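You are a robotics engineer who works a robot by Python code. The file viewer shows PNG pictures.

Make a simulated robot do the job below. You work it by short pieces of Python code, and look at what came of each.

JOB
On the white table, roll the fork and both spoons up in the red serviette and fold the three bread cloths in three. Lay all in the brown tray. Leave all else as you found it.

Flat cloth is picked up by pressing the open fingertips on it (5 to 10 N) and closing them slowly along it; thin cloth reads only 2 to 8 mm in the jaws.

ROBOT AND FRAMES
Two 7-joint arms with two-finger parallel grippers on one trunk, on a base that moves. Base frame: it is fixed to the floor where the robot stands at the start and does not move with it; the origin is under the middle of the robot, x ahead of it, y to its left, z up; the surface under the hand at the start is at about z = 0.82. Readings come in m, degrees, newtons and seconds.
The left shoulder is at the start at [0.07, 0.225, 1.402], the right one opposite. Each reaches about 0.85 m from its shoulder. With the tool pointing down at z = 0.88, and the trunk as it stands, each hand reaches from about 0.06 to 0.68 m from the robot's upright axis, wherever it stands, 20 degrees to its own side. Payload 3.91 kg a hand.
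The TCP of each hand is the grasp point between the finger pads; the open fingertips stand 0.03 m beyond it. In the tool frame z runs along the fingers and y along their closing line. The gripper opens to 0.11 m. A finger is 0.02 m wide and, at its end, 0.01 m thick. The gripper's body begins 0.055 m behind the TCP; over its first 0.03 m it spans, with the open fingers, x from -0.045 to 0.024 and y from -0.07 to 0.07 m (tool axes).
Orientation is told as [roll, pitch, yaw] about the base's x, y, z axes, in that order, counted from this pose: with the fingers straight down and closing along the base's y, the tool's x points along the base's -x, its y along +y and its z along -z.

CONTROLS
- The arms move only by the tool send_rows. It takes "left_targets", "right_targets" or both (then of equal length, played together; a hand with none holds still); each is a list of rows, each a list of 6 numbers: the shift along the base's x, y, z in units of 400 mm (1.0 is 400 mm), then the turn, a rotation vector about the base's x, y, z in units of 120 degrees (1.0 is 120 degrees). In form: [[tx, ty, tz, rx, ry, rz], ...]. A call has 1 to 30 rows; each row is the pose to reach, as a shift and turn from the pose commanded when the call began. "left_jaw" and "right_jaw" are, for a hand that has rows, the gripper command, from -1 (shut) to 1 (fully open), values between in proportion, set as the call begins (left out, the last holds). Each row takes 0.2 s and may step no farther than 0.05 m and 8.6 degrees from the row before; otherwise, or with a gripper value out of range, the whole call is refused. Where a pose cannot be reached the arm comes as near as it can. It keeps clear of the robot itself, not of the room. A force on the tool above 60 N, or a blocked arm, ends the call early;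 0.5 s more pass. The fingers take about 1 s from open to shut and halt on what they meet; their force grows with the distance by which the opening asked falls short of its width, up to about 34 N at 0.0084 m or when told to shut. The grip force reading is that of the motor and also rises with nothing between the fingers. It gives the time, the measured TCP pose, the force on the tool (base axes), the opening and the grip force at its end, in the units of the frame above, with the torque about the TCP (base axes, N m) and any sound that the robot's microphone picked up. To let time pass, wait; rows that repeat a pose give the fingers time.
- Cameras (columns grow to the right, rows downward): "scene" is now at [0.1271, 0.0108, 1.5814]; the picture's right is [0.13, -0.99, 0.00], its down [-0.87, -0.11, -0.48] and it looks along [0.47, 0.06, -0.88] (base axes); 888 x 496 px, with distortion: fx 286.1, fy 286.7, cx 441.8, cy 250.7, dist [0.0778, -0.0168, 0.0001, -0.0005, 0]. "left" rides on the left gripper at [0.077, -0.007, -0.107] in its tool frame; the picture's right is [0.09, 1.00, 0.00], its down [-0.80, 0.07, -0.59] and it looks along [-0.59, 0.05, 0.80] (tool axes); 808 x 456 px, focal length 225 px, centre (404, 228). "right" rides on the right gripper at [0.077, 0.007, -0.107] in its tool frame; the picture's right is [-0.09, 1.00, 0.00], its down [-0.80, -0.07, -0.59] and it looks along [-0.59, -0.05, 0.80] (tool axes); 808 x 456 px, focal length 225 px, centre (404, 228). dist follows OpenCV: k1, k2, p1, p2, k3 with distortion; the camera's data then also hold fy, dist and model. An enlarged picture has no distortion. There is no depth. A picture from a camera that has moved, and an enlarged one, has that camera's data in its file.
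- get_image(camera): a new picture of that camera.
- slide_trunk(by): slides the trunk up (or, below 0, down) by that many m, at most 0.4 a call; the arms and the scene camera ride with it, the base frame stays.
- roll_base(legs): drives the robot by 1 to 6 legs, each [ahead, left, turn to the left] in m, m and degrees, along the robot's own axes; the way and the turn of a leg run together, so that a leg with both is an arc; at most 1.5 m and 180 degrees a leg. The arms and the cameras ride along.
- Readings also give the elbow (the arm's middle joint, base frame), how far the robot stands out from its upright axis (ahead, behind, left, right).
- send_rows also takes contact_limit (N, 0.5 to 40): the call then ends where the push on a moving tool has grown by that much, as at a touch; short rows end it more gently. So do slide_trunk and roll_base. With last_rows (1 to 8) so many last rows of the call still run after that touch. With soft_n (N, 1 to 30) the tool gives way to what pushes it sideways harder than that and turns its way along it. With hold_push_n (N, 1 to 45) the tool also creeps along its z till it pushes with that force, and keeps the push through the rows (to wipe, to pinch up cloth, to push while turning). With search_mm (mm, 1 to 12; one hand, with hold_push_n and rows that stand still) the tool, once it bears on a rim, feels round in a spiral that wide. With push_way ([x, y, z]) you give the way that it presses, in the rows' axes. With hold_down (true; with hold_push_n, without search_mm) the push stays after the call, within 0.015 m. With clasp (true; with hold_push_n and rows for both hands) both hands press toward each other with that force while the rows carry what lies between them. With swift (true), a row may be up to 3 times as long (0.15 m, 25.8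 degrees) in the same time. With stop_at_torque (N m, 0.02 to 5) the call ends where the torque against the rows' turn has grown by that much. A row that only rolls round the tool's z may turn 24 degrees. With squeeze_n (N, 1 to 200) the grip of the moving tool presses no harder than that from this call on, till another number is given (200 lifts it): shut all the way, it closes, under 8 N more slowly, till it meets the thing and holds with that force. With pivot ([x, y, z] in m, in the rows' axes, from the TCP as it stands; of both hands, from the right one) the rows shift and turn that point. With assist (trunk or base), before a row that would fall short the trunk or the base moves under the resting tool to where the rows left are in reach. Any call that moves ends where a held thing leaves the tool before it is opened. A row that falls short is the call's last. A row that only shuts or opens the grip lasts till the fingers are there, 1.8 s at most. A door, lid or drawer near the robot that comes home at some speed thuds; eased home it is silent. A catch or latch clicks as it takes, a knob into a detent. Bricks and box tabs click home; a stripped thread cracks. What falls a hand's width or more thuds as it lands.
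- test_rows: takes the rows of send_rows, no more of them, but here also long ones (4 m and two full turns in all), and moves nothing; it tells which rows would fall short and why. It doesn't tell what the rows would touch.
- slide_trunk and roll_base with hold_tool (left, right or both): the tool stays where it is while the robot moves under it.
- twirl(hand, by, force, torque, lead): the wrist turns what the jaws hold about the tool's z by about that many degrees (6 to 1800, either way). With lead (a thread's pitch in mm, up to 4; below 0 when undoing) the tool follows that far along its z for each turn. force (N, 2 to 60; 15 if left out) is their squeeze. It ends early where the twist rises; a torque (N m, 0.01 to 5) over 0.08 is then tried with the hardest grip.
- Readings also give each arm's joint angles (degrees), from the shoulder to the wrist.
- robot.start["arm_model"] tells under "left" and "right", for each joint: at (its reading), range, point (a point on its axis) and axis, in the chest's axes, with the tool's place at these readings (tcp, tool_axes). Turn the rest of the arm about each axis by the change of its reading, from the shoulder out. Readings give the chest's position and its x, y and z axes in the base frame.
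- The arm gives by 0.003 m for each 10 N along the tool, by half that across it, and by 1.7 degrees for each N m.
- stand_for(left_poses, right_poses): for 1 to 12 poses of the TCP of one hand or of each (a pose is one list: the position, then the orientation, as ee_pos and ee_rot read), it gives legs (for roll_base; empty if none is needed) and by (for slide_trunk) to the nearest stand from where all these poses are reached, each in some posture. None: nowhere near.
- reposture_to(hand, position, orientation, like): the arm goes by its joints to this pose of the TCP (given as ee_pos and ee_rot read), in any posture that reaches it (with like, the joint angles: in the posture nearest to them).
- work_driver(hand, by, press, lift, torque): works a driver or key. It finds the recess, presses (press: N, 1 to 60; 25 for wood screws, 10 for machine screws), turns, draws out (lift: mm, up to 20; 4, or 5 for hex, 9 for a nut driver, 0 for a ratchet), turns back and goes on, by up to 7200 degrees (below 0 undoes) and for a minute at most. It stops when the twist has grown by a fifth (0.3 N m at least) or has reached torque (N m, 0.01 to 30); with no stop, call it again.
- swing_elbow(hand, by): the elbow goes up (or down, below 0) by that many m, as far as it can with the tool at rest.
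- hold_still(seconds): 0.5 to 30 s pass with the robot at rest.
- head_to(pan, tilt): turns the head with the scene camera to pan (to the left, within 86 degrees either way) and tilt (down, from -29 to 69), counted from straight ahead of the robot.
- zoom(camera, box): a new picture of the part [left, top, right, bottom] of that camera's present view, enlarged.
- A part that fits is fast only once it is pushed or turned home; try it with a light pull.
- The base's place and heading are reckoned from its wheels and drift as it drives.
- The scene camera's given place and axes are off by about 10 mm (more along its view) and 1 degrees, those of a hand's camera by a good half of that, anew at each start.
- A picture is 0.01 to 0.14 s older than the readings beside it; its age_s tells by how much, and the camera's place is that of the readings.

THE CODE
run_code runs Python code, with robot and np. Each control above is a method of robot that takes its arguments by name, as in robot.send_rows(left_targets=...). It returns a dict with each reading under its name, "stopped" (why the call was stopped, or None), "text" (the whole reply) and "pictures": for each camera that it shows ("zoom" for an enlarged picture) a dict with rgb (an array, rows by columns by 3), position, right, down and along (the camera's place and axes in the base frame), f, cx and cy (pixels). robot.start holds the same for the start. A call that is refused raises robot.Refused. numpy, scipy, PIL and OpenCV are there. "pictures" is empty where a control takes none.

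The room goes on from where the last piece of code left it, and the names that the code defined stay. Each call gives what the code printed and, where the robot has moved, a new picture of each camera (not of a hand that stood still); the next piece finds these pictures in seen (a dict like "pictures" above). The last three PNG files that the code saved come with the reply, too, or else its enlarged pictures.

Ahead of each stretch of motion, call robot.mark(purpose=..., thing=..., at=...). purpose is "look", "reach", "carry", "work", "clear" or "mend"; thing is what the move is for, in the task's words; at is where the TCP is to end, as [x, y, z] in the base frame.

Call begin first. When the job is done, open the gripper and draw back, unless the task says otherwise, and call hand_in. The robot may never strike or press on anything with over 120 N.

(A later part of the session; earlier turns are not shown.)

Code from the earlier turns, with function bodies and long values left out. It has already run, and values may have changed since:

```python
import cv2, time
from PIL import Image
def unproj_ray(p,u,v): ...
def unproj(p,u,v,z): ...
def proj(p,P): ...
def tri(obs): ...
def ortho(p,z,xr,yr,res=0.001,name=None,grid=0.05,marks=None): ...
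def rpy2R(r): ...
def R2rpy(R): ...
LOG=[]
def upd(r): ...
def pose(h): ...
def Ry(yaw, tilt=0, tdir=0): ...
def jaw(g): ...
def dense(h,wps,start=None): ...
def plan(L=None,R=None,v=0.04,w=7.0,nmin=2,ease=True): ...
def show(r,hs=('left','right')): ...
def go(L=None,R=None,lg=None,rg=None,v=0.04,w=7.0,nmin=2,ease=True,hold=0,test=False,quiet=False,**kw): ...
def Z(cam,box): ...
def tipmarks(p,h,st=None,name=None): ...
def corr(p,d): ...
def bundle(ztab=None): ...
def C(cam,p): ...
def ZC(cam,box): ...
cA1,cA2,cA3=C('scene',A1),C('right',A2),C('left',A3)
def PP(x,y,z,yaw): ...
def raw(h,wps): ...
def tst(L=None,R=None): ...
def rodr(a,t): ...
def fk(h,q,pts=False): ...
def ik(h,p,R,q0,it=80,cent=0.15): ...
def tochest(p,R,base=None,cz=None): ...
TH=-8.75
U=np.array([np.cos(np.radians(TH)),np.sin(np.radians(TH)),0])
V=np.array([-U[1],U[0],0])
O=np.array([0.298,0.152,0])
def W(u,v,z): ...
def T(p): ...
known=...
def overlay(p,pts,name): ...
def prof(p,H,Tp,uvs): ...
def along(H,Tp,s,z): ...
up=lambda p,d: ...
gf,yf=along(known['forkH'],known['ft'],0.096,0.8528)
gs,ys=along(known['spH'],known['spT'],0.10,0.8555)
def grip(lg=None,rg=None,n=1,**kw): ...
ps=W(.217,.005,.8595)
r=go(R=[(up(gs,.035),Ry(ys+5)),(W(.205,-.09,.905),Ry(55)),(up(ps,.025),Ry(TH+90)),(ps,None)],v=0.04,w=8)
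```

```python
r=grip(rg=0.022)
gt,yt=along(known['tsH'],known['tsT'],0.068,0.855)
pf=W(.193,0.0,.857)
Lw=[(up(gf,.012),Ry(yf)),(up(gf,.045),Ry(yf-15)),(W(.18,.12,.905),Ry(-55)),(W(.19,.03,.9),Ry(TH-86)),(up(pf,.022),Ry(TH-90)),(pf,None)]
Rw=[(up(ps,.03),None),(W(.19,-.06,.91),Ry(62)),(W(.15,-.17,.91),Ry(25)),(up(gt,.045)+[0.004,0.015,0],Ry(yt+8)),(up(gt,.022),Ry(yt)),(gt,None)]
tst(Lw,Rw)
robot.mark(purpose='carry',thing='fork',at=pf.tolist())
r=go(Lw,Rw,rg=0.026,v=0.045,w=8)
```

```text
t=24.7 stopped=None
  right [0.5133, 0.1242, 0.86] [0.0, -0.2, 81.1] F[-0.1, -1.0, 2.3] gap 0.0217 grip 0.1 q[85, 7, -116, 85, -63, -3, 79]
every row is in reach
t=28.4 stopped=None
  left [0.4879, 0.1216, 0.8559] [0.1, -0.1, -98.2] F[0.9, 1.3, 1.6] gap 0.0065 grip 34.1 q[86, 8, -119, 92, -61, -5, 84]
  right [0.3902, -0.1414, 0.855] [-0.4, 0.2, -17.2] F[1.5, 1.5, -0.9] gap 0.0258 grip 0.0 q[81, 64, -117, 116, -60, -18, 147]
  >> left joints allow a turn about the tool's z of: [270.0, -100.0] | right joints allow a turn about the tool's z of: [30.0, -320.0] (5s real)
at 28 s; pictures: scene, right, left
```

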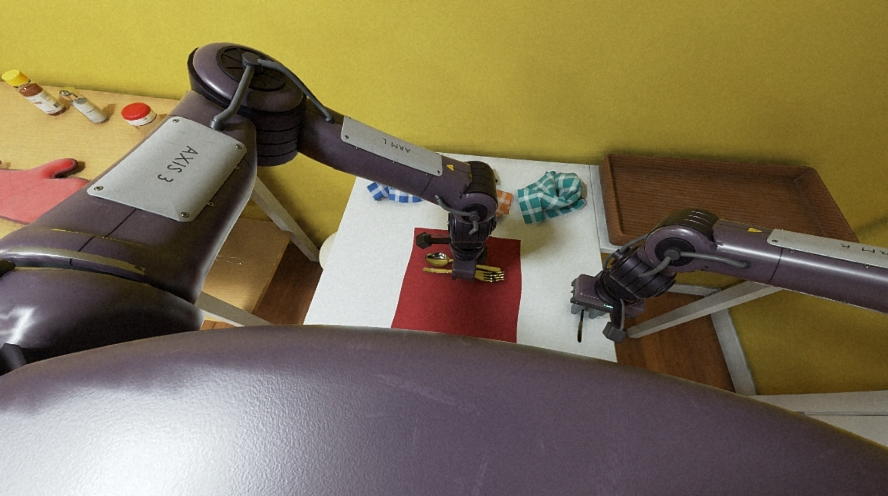

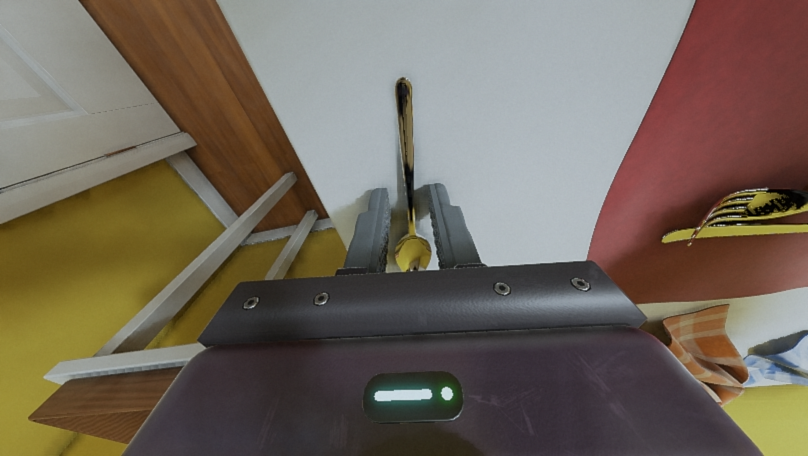

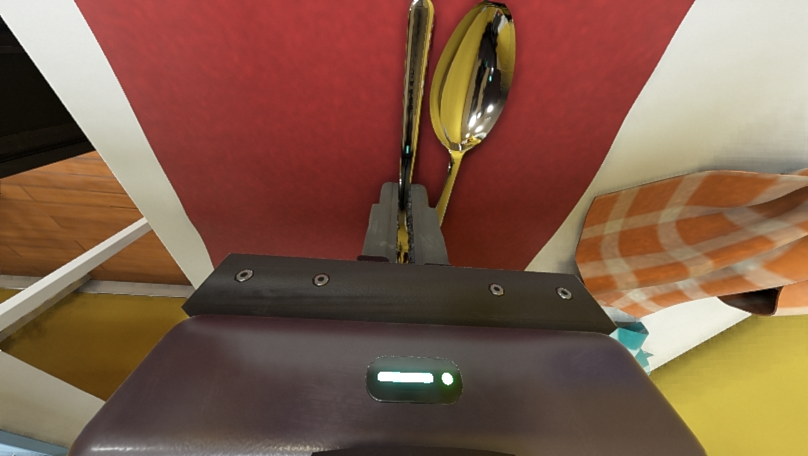

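```python
cl=C('left',seen['left'])
print('neck',T(unproj(cl,457,153,0.8385)),'tip',T(unproj(cl,495,2,0.834)))
r=grip(lg=0.014,rg=0)
pt=W(.217,.008,.8685)
Lw=[(up(pf,.03),None),(W(.23,.08,.91),None),(W(.27,.15,.915),None),(W(.28,.165,.915),None),(W(.285,.17,.915),None)]
Rw=[(up(gt,.025),None),(W(.15,-.21,.905),Ry(15)),(W(.2,-.08,.91),Ry(60)),(up(pt,.025),Ry(TH+90)),(pt,None)]
tst(Lw,Rw)
if r['right_finger_gap']>0.002:
    robot.mark(purpose='carry',thing='teaspoon',at=pt.tolist())
    r=go(Lw,Rw,v=0.045,w=8)
```

```text
neck [0.2175 0.036  0.8385] tip [0.2195 0.096  0.834 ]
t=29.9 stopped=None
  left [0.4882, 0.1218, 0.856] [0.1, 0.0, -98.7] F[1.7, 0.4, 1.6] gap 0.0144 grip 0.1 q[86, 8, -119, 92, -61, -5, 83]
  right [0.3904, -0.1402, 0.8541] [-0.2, -0.2, -17.2] F[0.6, 2.2, 1.5] gap 0.0053 grip 34.1 q[81, 64, -117, 116, -60, -18, 147]
every row is in reach
t=34.0 stopped=None
  left [0.6065, 0.2761, 0.915] [0.1, -0.1, -98.7] F[1.4, 1.4, 0.8] gap 0.0144 grip 0.0 q[98, 32, -123, 92, -61, 6, 60]
  right [0.514, 0.1263, 0.8686] [0.0, 0.2, 81.4] F[2.4, 0.7, 0.7] gap 0.0053 grip 34.3 q[86, 6, -116, 86, -64, -2, 80]
  >> left joints allow a turn about the tool's z of: [240.0, -120.0] | right joints allow a turn about the tool's z of: [100.0, -270.0] (5s real)
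at 34 s; pictures: scene, right, left
```

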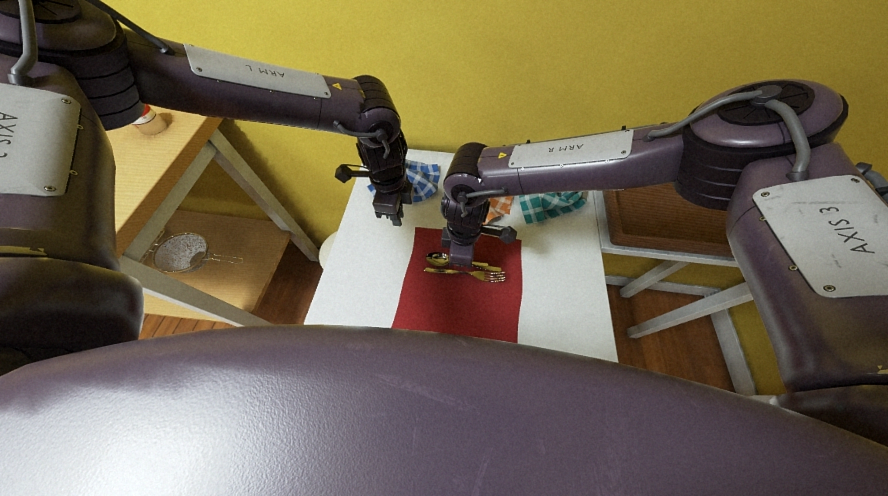

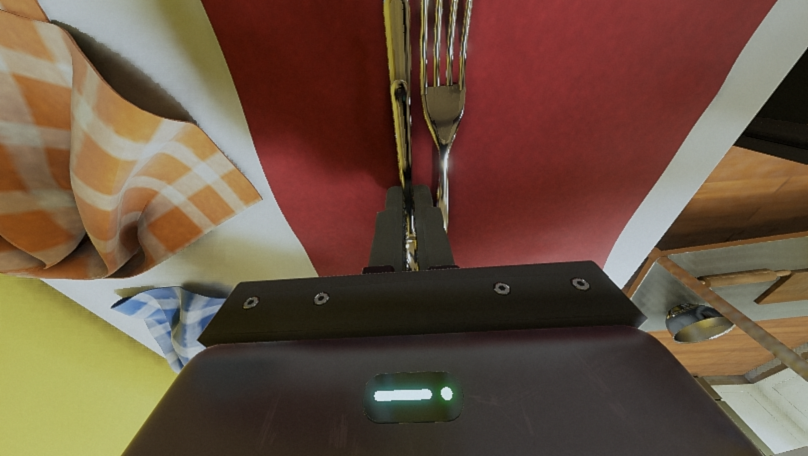

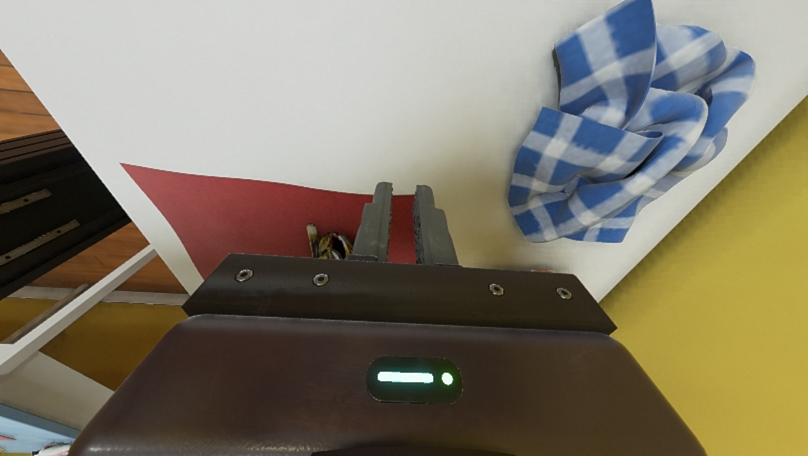

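```python
def orthoT(p,z,ur,vr,res=0.0005,name=None,grid=0.02,marks=None):
    us=np.arange(ur[1],ur[0],-res); vs=np.arange(vr[1],vr[0],-res)
    A,B=np.meshgrid(us,vs,indexing='ij')
    Pw=O+A.ravel()[:,None]*U+B.ravel()[:,None]*V+[0,0,z]
    uv=np.nan_to_num(proj(p,Pw),nan=-10).astype(np.float32)
    im=np.ascontiguousarray(cv2.remap(np.ascontiguousarray(p['rgb']),uv[:,0].reshape(A.shape),uv[:,1].reshape(A.shape),cv2.INTER_CUBIC))
    if grid:
        ov=im.copy()
        gu=np.arange(np.ceil(ur[0]/grid-1e-6)*grid,ur[1],grid);gv=np.arange(np.ceil(vr[0]/grid-1e-6)*grid,vr[1],grid)
        for x in gu: r=int(round((ur[1]-x)/res)); cv2.line(ov,(0,r),(im.shape[1],r),(0,0,0),1)
        for y in gv: c=int(round((vr[1]-y)/res)); cv2.line(ov,(c,0),(c,im.shape[0]),(0,0,0),1)
        im=cv2.addWeighted(ov,0.22,im,0.78,0)
        for x in gu: cv2.putText(im,'%.0f'%(x*100),(0,int(round((ur[1]-x)/res))-2),0,0.4,(255,0,255),1)
        for y in gv: cv2.putText(im,'%.0f'%(y*100),(int(round((vr[1]-y)/res))+1,12),0,0.4,(255,0,255),1)
    if marks is not None:
        for m in marks: cv2.drawMarker(im,(int(round((vr[1]-m[1])/res)),int(round((ur[1]-m[0])/res))),(0,255,0),cv2.MARKER_CROSS,9,1)
    if name: Image.fromarray(im).save(name)
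    return im
for u_,v_ in [(368,193),(395,198),(420,203),(450,208),(480,216),(510,227),(535,235),(563,242)]: print(T(unproj(cA1,u_,v_,0.822)))
orthoT(cA1,0.822,(0,0.36),(-0.2,0.2),name='o1.png')
r=grip(rg=0.016)
YL,YR=TH-90,TH+90
robot.mark(purpose='reach',thing='red serviette',at=W(.29,.108,.875).tolist())
r=go(L=[(W(.286,.16,.91),None),(W(.289,.125,.895),None),(W(.29,.108,.875),Ry(YL))],R=[(up(pt,.028),None),(W(.27,-.075,.9),None),(W(.288,-.108,.875),Ry(YR))],lg=0.035,v=0.035)
```

```text
[0.3102 0.1395 0.822 ]
[0.3129 0.1003 0.822 ]
[0.3148 0.0641 0.822 ]
[0.3185 0.0216 0.822 ]
[ 0.3176 -0.0219  0.822 ]
[ 0.312 -0.066  0.822]
[ 0.3092 -0.1017  0.822 ]
[ 0.3091 -0.1405  0.822 ]
t=34.8 stopped=None
  right [0.5142, 0.127, 0.8689] [0.0, 0.2, 81.4] F[0.7, 0.7, 0.9] gap 0.0163 grip 0.1 q[86, 6, -116, 86, -64, -2, 80]
t=37.1 stopped=None
  left [0.6012, 0.2147, 0.8758] [0.0, -0.1, -98.7] F[1.7, 3.3, -0.8] gap 0.0353 grip 0.0 q[91, 21, -121, 84, -59, 4, 64]
  right [0.566, 0.001, 0.8755] [0.0, 0.2, 81.4] F[-0.2, -0.7, 1.4] gap 0.0163 grip 0.0 q[90, 20, -119, 83, -61, 3, 64]
  >> left joints allow a turn about the tool's z of: [250.0, -120.0] | right joints allow a turn about the tool's z of: [120.0, -250.0] (5s real)
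at 37 s; pictures: scene, right, left, o1.png
```

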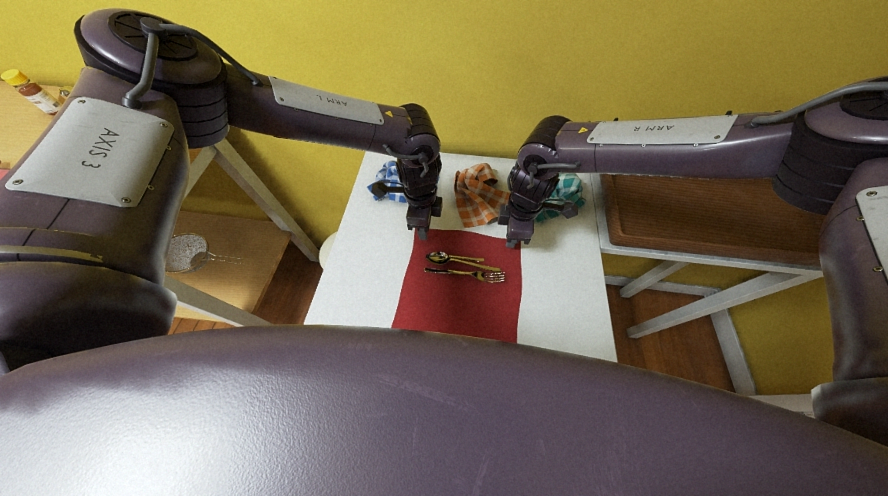

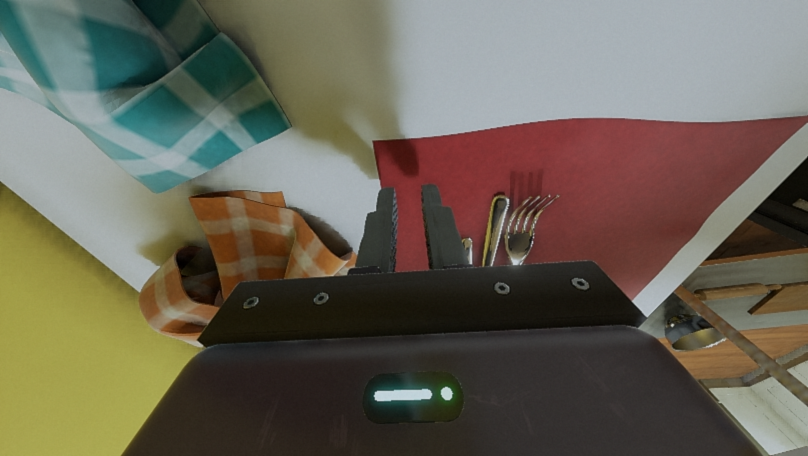

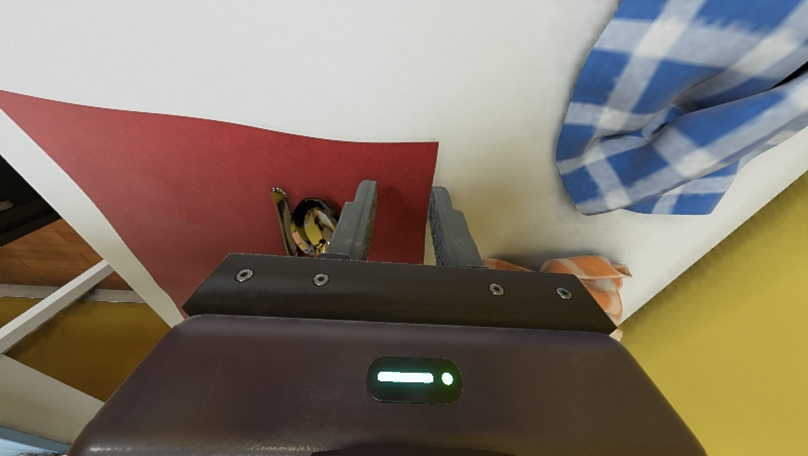

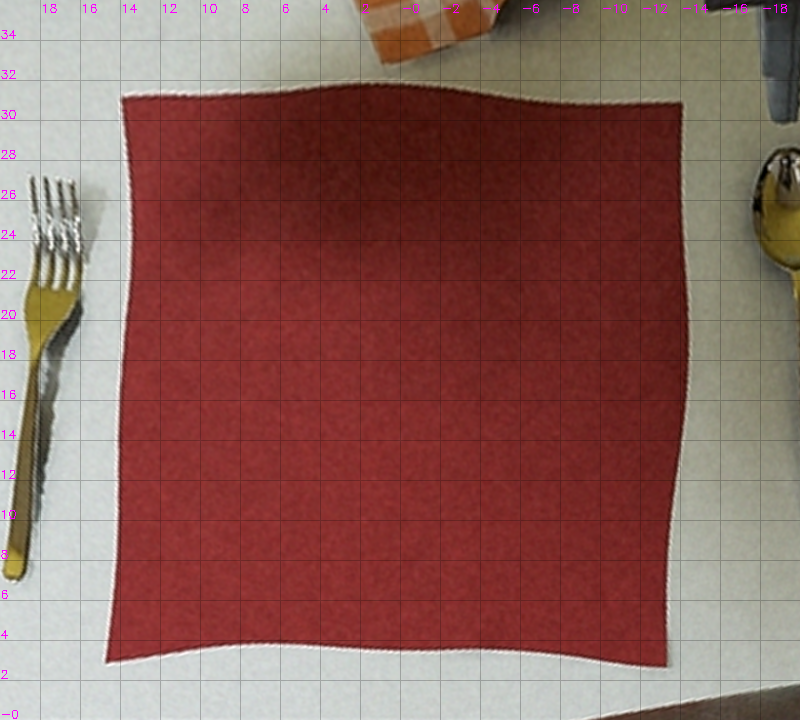

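```python
E1=ZC('scene',[405,220,535,295])
orthoT(E1,0.828,(0.12,0.34),(-0.18,0.18),res=0.0004,name='o1.png')
Image.fromarray(E1['rgb']).save('a.png')
cl,cr=C('left',seen['left']),C('right',seen['right'])
print(T(unproj(cl,438,142,.822)),T(unproj(cl,433,185,.822)),T(unproj(cr,373,141,.822)),T(unproj(cr,380,185,.822)))
print(tri([(cl,438,142),(cA1,368,193)]))
```

```text
[0.3105 0.14   0.822 ] [0.3124 0.1076 0.822 ] [ 0.3098 -0.142   0.822 ] [ 0.3098 -0.1095  0.822 ]
(array([0.6263, 0.2429, 0.8214]), [array([0., 0.]), array([-0., -0.])])
at 37 s; pictures: o1.png, a.png
```

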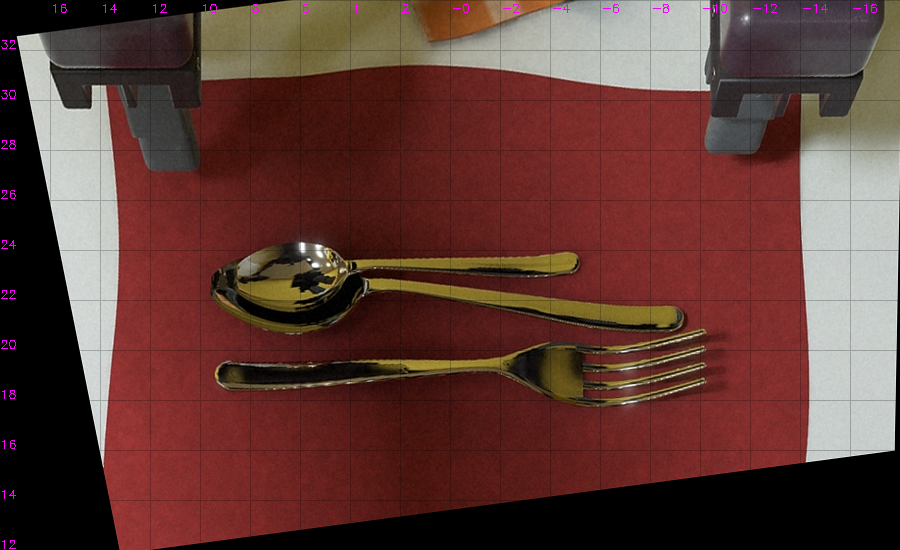

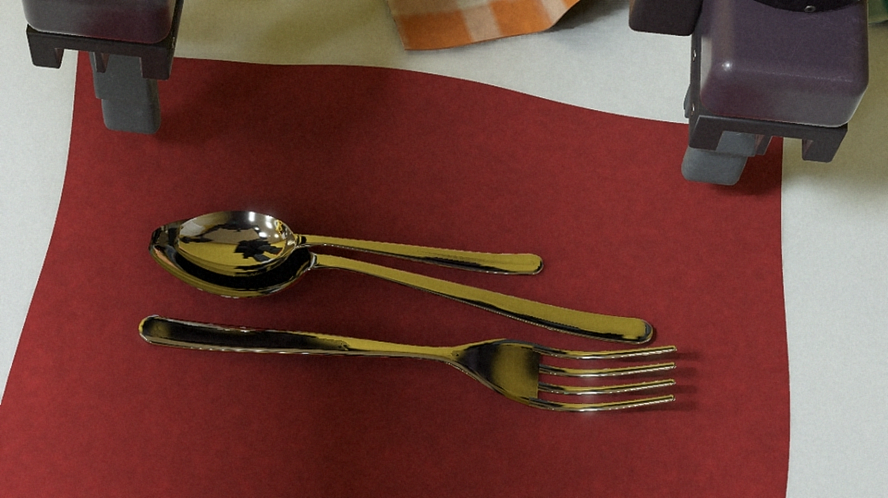

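```python
robot.mark(purpose='reach',thing='red serviette',at=W(.29,.113,.85).tolist())
r=go(L=[(W(.29,.113,.854),Ry(YL))],R=[(W(.288,-.113,.854),Ry(YR))],rg=0.035,v=0.008,nmin=4)
def still(n=2,hs=('left','right'),lg=None,rg=None,**kw):
    a={h+'_targets':[[0]*6]*n for h in hs}
    if lg is not None: a['left_jaw']=jaw(lg)
    if rg is not None: a['right_jaw']=jaw(rg)
    r=upd(robot.send_rows(**a,**kw));LOG.append(r);show(r,hs)
    extra=[l for l in r['text'].split('\n') if not any(l.startswith(k) for k in ('clock','left','right','trunk travel','robot x','stands out','chest','head pan'))]
    if extra: print('  >>',' | '.join(extra))
    return r
r=still(4,hold_push_n=7)
print(r['text'])
```

```text
t=38.4 stopped=None
  left [0.6018, 0.2203, 0.8531] [0.0, -0.1, -98.7] F[1.6, 1.4, 1.8] gap 0.0353 grip 0.0 q[88, 20, -122, 81, -57, 3, 62]
  right [0.5658, -0.0033, 0.8534] [0.2, -0.3, 81.0] F[1.1, -0.2, 3.1] gap 0.0353 grip 0.0 q[87, 20, -120, 81, -59, 2, 62]
  >> left joints allow a turn about the tool's z of: [250.0, -120.0] | right joints allow a turn about the tool's z of: [120.0, -250.0] (3s real)
t=39.4 stopped=None
  left [0.6015, 0.2197, 0.8515] [0.1, -0.1, -98.7] F[0.8, 2.7, 8.6] gap 0.0353 grip 0.0 q[88, 20, -122, 81, -57, 3, 62]
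  right [0.5653, -0.0033, 0.8518] [0.1, -0.3, 80.9] F[0.6, -0.2, 5.3] gap 0.0353 grip 0.1 q[87, 20, -120, 80, -58, 2, 62]
clock: 39.4
left_ee_pos: [0.6015, 0.2197, 0.8515]
left_ee_rot: [0.1, -0.1, -98.7]
left_ft_force: [0.8, 2.7, 8.6]
left_mean force: [1.01, 1.68, 3.28]
left_moment: [-0.1, 0.36, 0.2]
left_finger_gap: 0.0353
left_grip_force: 0.0
left_joint angles: [87.9, 20.2, -122.3, 80.7, -56.8, 2.9, 62.0]
left_elbow: [0.488, 0.436, 1.272]
right_ee_pos: [0.5653, -0.0033, 0.8518]
right_ee_rot: [0.1, -0.3, 80.9]
right_ft_force: [0.6, -0.2, 5.3]
right_mean force: [0.61, -0.74, 3.53]
right_moment: [0.2, -0.01, -0.22]
right_finger_gap: 0.0353
right_grip_force: 0.1
right_joint angles: [86.6, 20.1, -120.0, 80.3, -58.4, 1.9, 61.9]
right_elbow: [0.392, -0.182, 1.266]
left joints allow a turn about the tool's z of: [250.0, -130.0]
right joints allow a turn about the tool's z of: [120.0, -250.0]
trunk travel left (down, up): [-0.788, 0.152]
robot x, y, heading: [0.0885, 0.1819, -8.5]
stands out: [0.56, 0.26, 0.39, 0.39]
chest position: [0.0923, 0.1802, 1.2931]
chest axes: [[0.9884, -0.1519, -0.0037], [0.1519, 0.9884, 0.0], [0.0037, -0.0006, 1.0]]
head pan, tilt: [7.3, 61.3]
at 39 s; pictures: scene, right, left
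```

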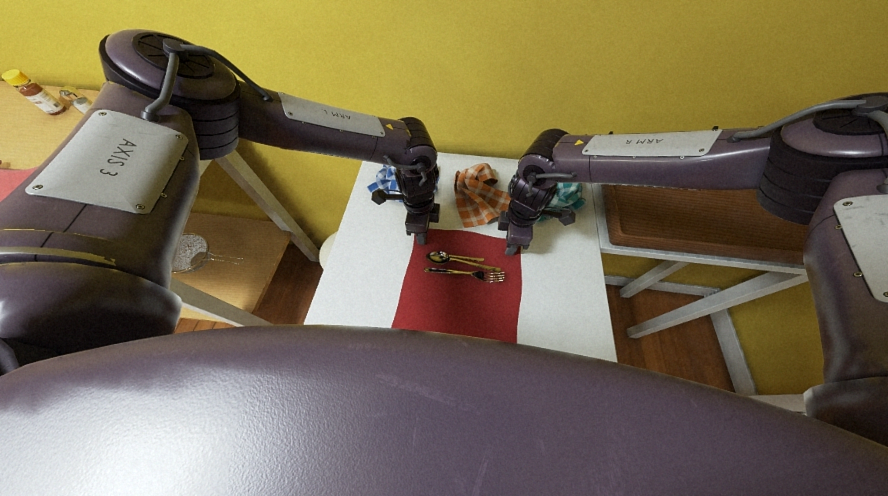

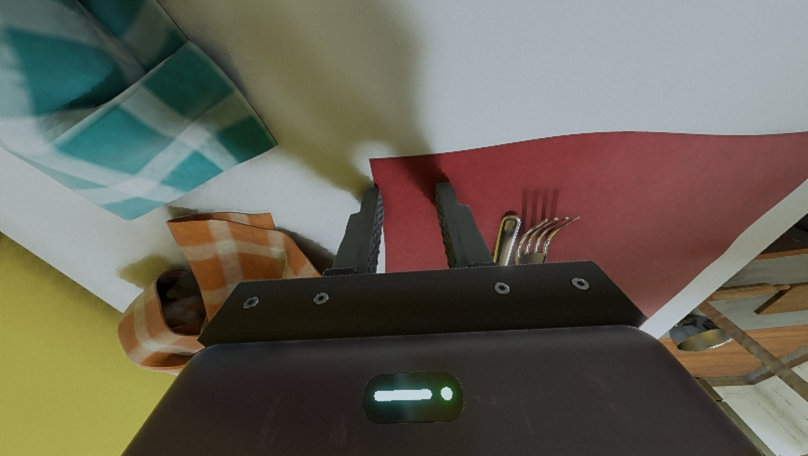

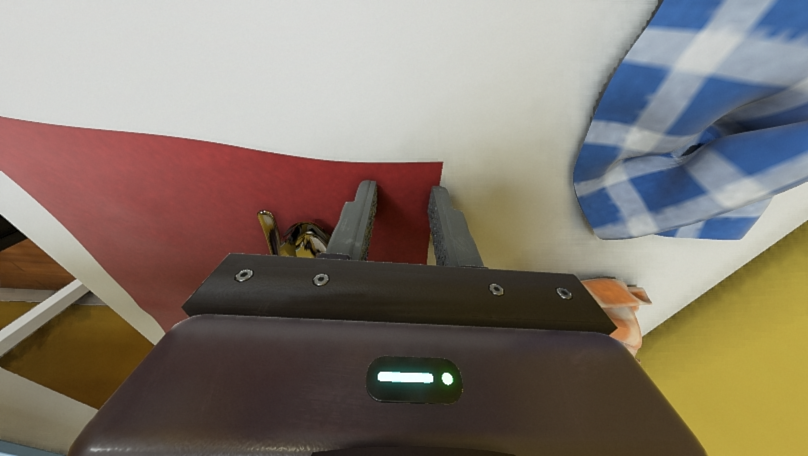

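```python
robot.mark(purpose='work',thing='red serviette',at=W(.29,.113,.8515).tolist())
r=still(6,lg=0,rg=0,hold_push_n=7,squeeze_n=20)
a_=Z('left',[320,120,500,270]);b_=Z('right',[320,120,500,270])
```

```text
t=42.8 stopped=None
  left [0.6011, 0.2187, 0.8515] [0.1, -0.1, -98.7] F[1.4, 0.3, 7.1] gap 0.0015 grip 20.4 q[88, 20, -122, 81, -57, 3, 62]
  right [0.5657, -0.0012, 0.852] [0.2, -0.4, 81.1] F[-0.4, 3.3, 6.5] gap 0.0019 grip 19.9 q[86, 20, -120, 80, -58, 2, 62]
at 43 s; pictures: scene, right, left, 063_zoom.png, 064_zoom.png
```

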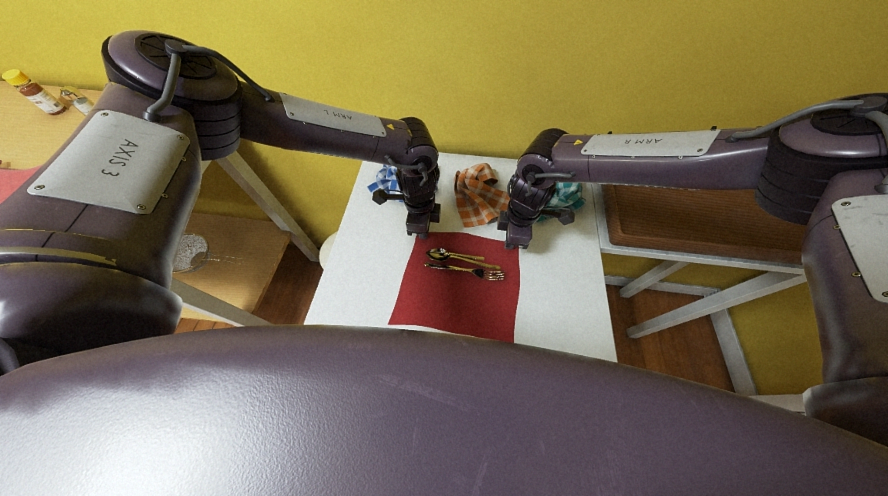

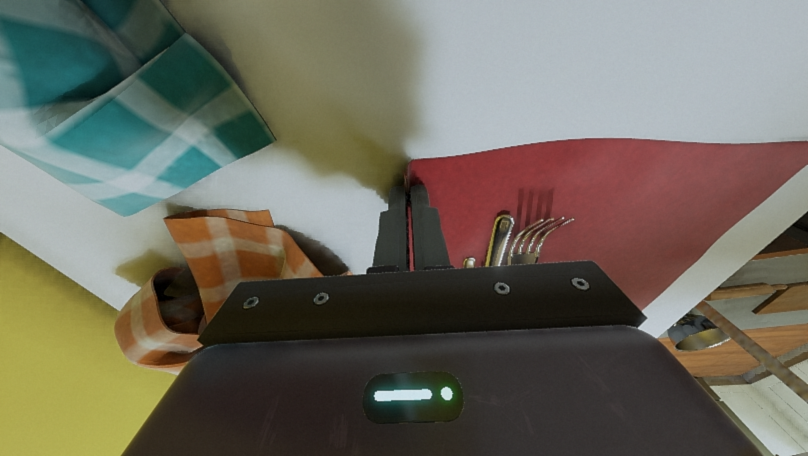

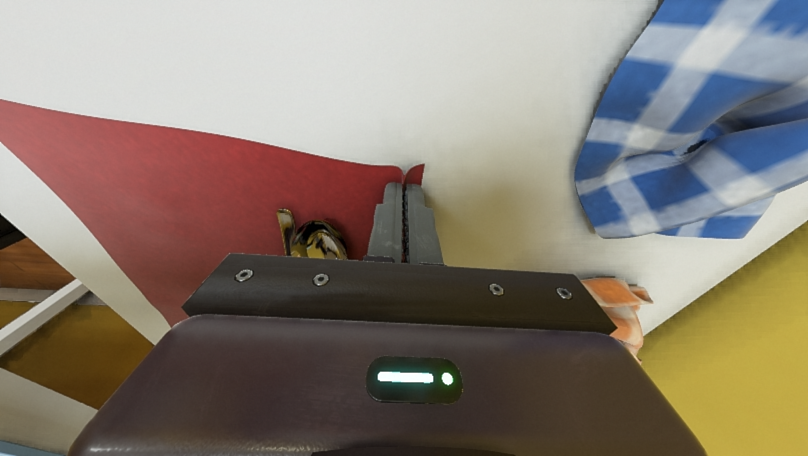

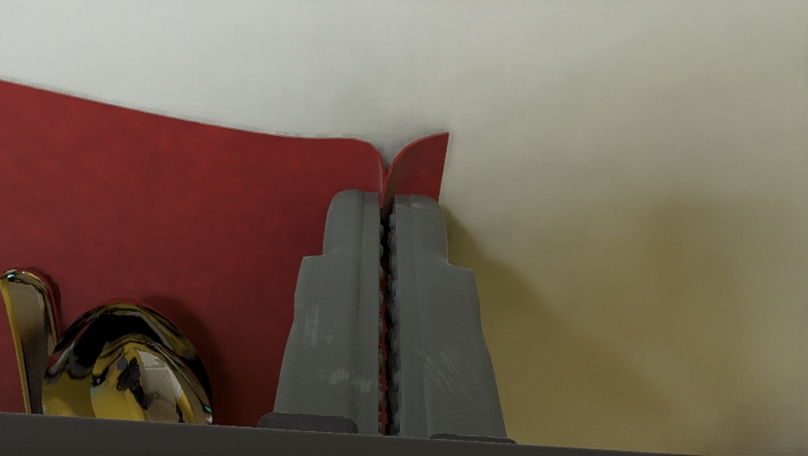

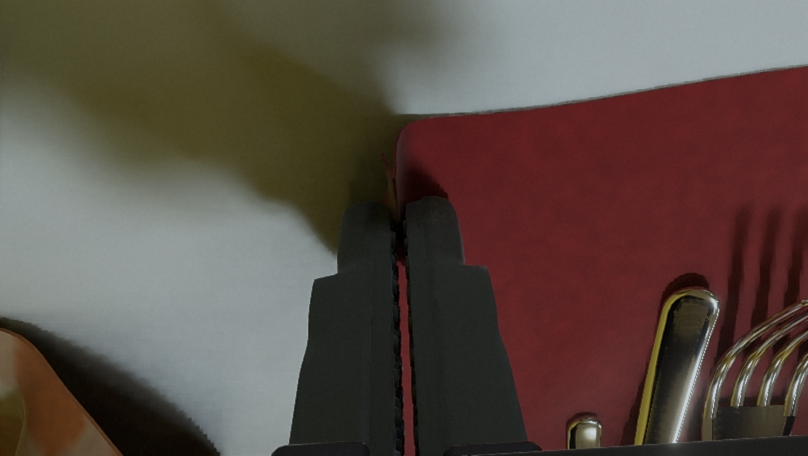

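```python
E1=ZC('scene',[375,215,545,350])
orthoT(E1,0.825,(0.02,0.34),(-0.18,0.18),res=0.0005,name='o1.png')
E2=Z('scene',[405,220,535,295]);Image.fromarray(E2['rgb']).save('a.png')
print(T(pose('left')[0]),T(pose('right')[0]))
```

```text
[0.2894 0.112  0.8515] [ 0.2879 -0.1107  0.852 ]
at 43 s; pictures: o1.png, a.png
```

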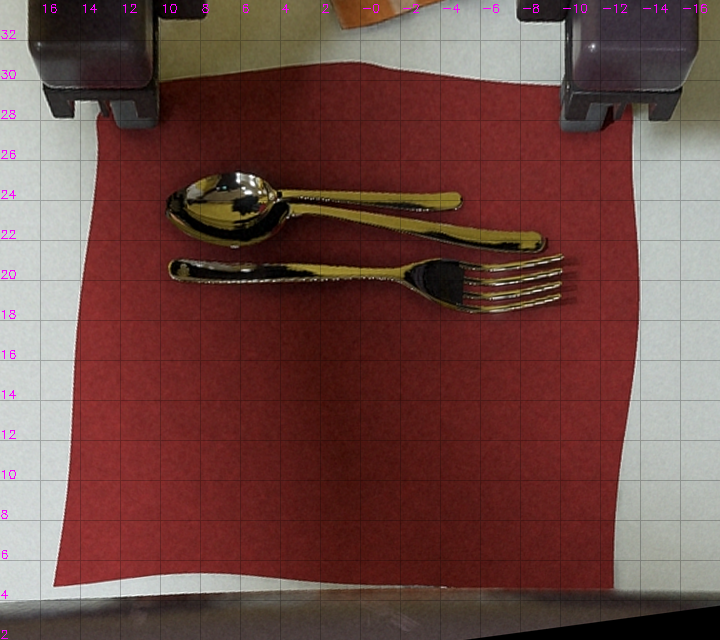

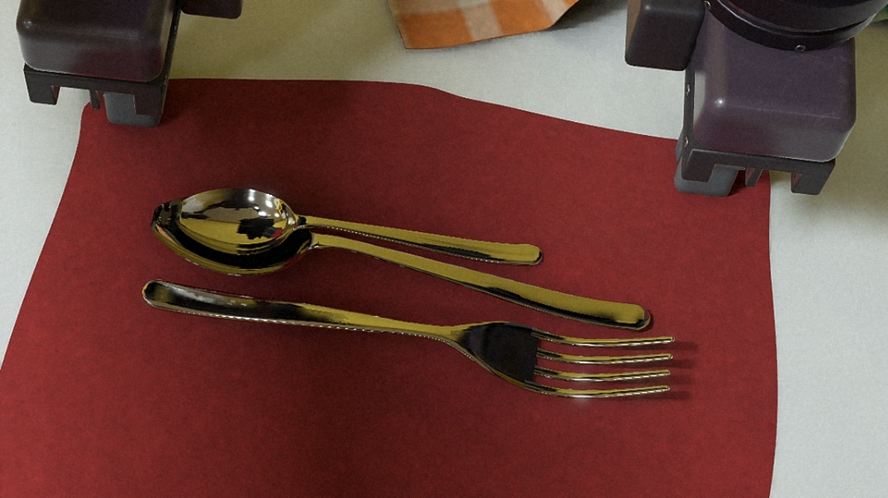

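```python
def tip(u,v,z,yaw,tilt=0,tdir=None):
    R=Ry(yaw,tilt,TH if tdir is None else tdir);return (W(u,v,z)-0.03*R[:,2],R)
def tipnow(h):
    p,R=pose(h);return T(p+0.03*R[:,2])
path=[(0.284,0.84,3),(0.262,0.862,12),(0.228,0.866,25),(0.197,0.852,35)]
Lw=[tip(u,.112,z,YL,t) for u,z,t in path];Rw=[tip(u-0.002,-.111,z,YR,t) for u,z,t in path]
tst(Lw,Rw)
robot.mark(purpose='work',thing='red serviette',at=Lw[-1][0].tolist())
r=go(Lw,Rw,v=0.018,w=5)
print(tipnow('left'),tipnow('right'))
E2=Z('scene',[385,215,545,350])
```

```text
every row is in reach
t=45.1 stopped=None
  left [0.4928, 0.2356, 0.8751] [34.8, -0.2, -98.8] F[0.9, 0.0, -0.2] gap 0.0015 grip 20.5 q[85, 31, -129, 121, -49, -58, 80]
  right [0.4557, 0.0138, 0.8743] [-35.0, -0.1, 81.1] F[2.4, 0.9, 0.7] gap 0.0019 grip 19.9 q[85, 28, -129, 121, -52, -58, 85]
  >> left joints allow a turn about the tool's z of: [270.0, -290.0] | right joints allow a turn about the tool's z of: [290.0, -280.0] (16s real)
[0.1969 0.1122 0.8505] [ 0.1941 -0.1126  0.8497]
at 45 s; pictures: scene, right, left, 070_zoom.png
```

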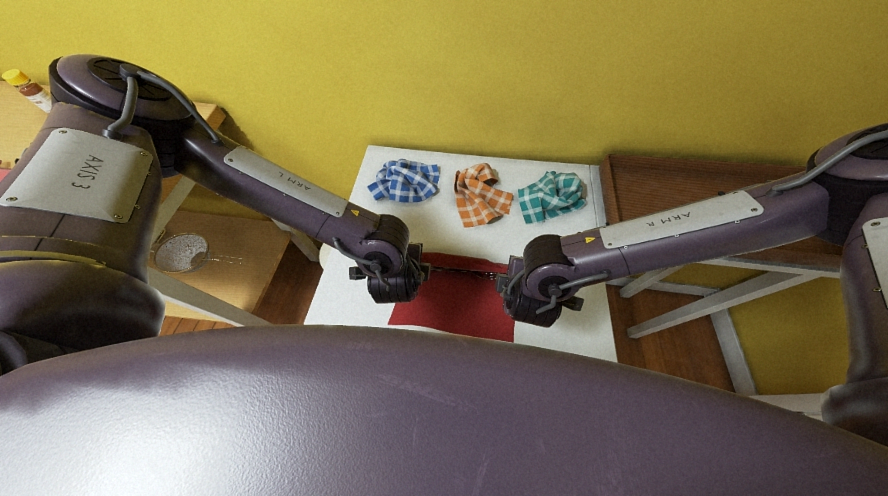

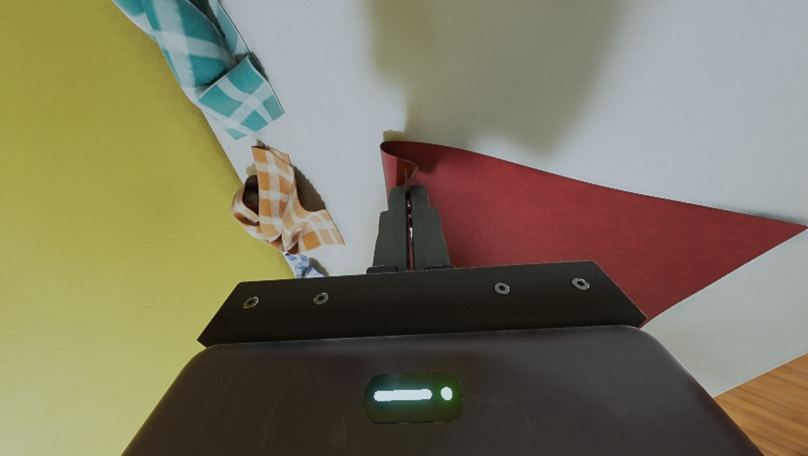

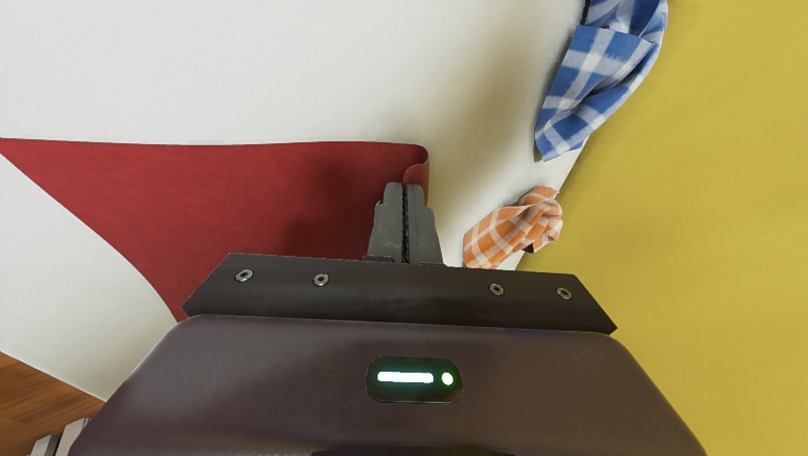

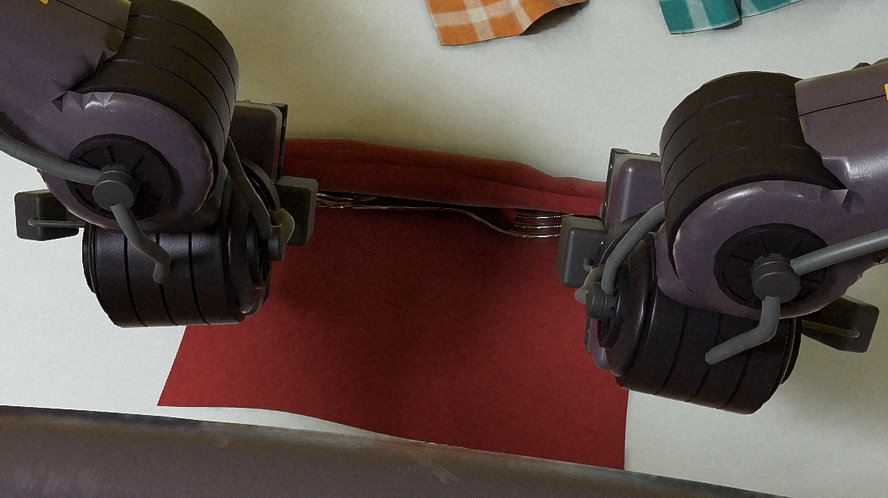

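```python
E1=ZC('scene',[415,240,515,300])
orthoT(E1,0.835,(0.12,0.28),(-0.14,0.14),res=0.00035,name='o1.png')
Image.fromarray(Z('left',[340,110,480,220])['rgb']).save('a.png');Image.fromarray(Z('right',[340,110,480,220])['rgb']).save('b.png')
```

```text
at 45 s; pictures: o1.png, a.png, b.png
```

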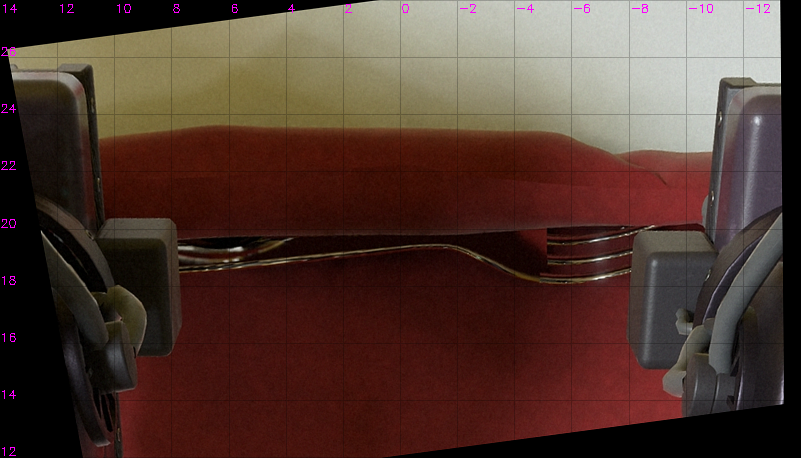

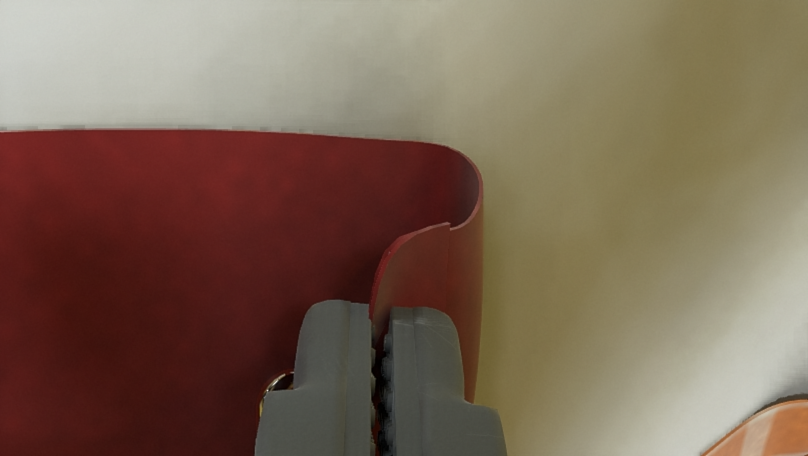

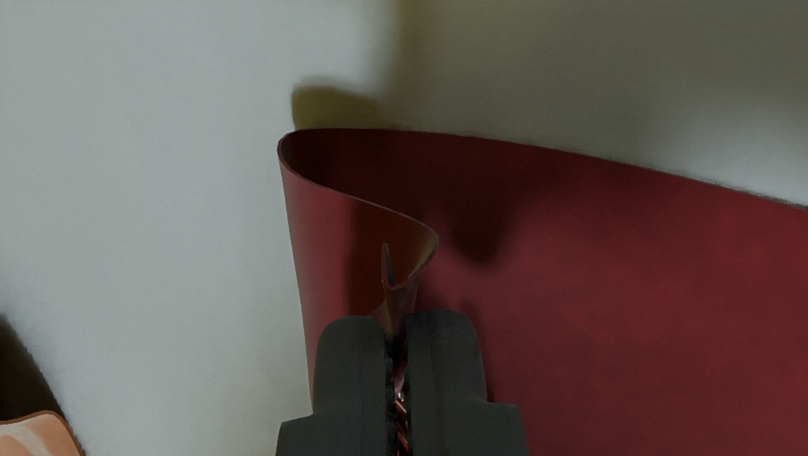

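```python
robot.mark(purpose='work',thing='red serviette',at=tip(.183,.112,.847,YL,38)[0].tolist())
r=go([tip(.184,.112,.847,YL,38)],[tip(.18,-.112,.847,YR,38)],v=0.008,w=5)
robot.mark(purpose='clear',thing='red serviette',at=W(.10,.118,.9).tolist())
r=grip(0.028,0.028)
Lw=[tip(.163,.114,.872,YL,34),tip(.09,.12,.875,YL,0)];Rw=[tip(.16,-.114,.872,YR,34),tip(.09,-.108,.875,YR,0)]
r=go(Lw,Rw,v=0.03,w=7)
E2=Z('scene',[385,215,545,350])
```

```text
t=46.2 stopped=None
  left [0.4782, 0.2376, 0.8705] [38.1, 0.1, -98.6] F[1.4, -0.9, -1.2] gap 0.0015 grip 20.6 q[82, 30, -130, 122, -49, -66, 82]
  right [0.441, 0.0168, 0.8705] [-37.9, 0.4, 81.4] F[2.3, 1.6, 0.8] gap 0.0019 grip 20.0 q[82, 27, -129, 122, -54, -66, 88]
  >> left joints allow a turn about the tool's z of: [280.0, -290.0] | right joints allow a turn about the tool's z of: [290.0, -290.0] (7s real)
t=47.1 stopped=None
  left [0.479, 0.2392, 0.8702] [38.0, 0.0, -98.6] F[0.9, -0.2, -1.2] gap 0.0277 grip 0.1 q[83, 30, -130, 122, -48, -66, 81]
  right [0.441, 0.0153, 0.8698] [-37.9, 0.3, 81.4] F[2.7, -1.6, 1.9] gap 0.0277 grip 0.1 q[82, 27, -130, 122, -53, -65, 87]
t=49.1 stopped=None
  left [0.4046, 0.257, 0.9059] [0.2, 0.1, -98.9] F[1.0, -0.1, 0.1] gap 0.0277 grip 0.1 q[85, 38, -113, 127, -71, -19, 86]
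  right [0.3708, 0.033, 0.9055] [-0.2, 0.2, 81.1] F[0.7, 1.5, -0.1] gap 0.0277 grip 0.2 q[86, 32, -114, 125, -70, -18, 90]
  >> left joints allow a turn about the tool's z of: [270.0, -90.0] | right joints allow a turn about the tool's z of: [80.0, -270.0] (5s real)
at 49 s; pictures: scene, right, left, 078_zoom.png
```

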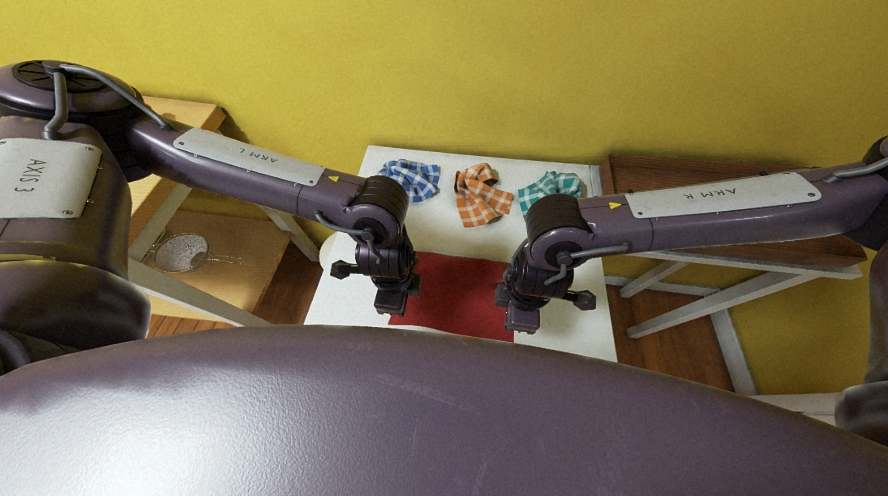

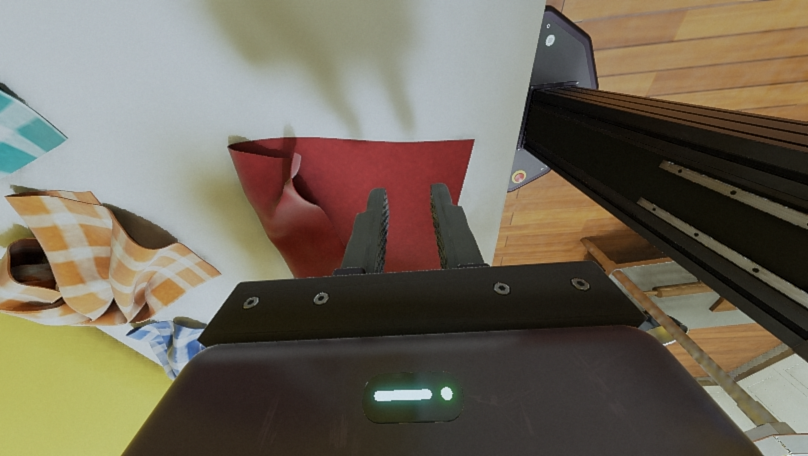

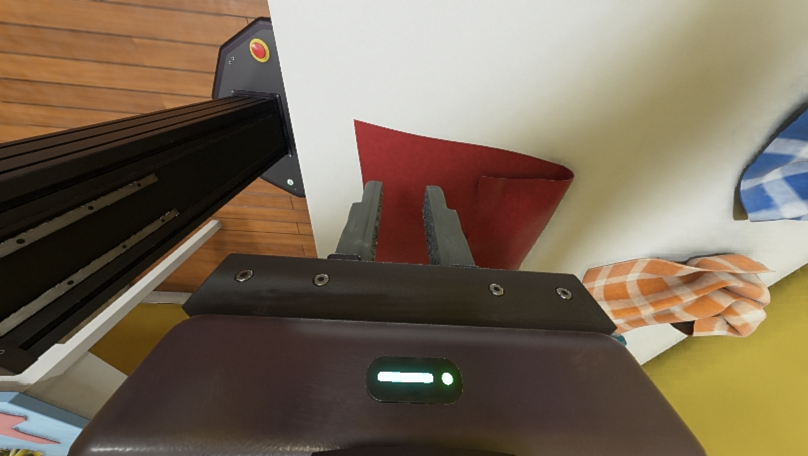

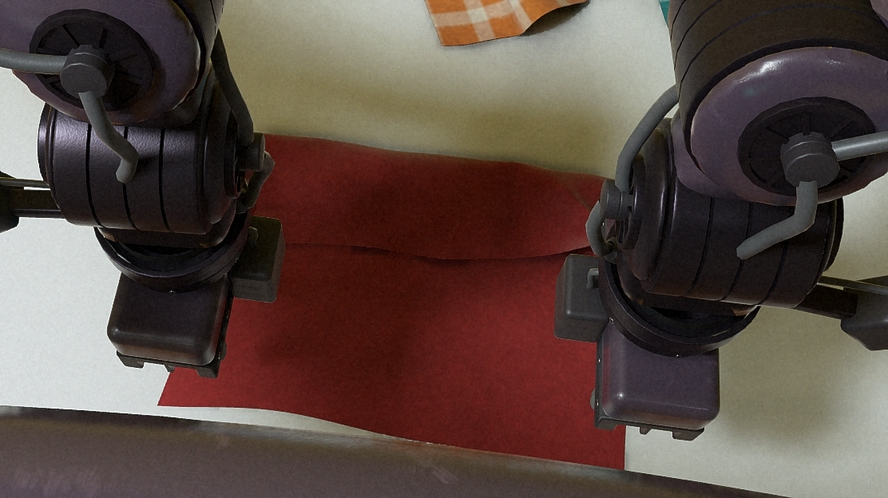

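```python
E1=ZC('scene',[375,215,545,350])
orthoT(E1,0.825,(0.02,0.28),(-0.18,0.18),res=0.0004,name='o1.png')
cl,cr=C('left',seen['left']),C('right',seen['right'])
print('NL',T(unproj(cl,355,120,.822)),T(unproj(cl,363,180,.822)),'NR',T(unproj(cr,474,140,.822)),T(unproj(cr,465,190,.822)))
print('flapL',T(unproj(cl,479,177,.824)),'creaseL',T(unproj(cl,574,175,.828)),'creaseR',T(unproj(cr,228,147,.828)),'flapR',T(unproj(cr,297,153,.83)))
Image.fromarray(Z('left',[440,130,620,280])['rgb']).save('a.png');Image.fromarray(Z('right',[200,120,380,280])['rgb']).save('b.png')
```

```text
NL [0.0487 0.1549 0.822 ] [0.0537 0.1052 0.822 ] NR [ 0.0362 -0.1261  0.822 ] [ 0.04  -0.082  0.822]
flapL [0.157  0.1176 0.824 ] creaseL [0.2375 0.1279 0.828 ] creaseR [ 0.2311 -0.1391  0.828 ] flapR [ 0.1774 -0.1304  0.83  ]
at 49 s; pictures: o1.png, a.png, b.png
```

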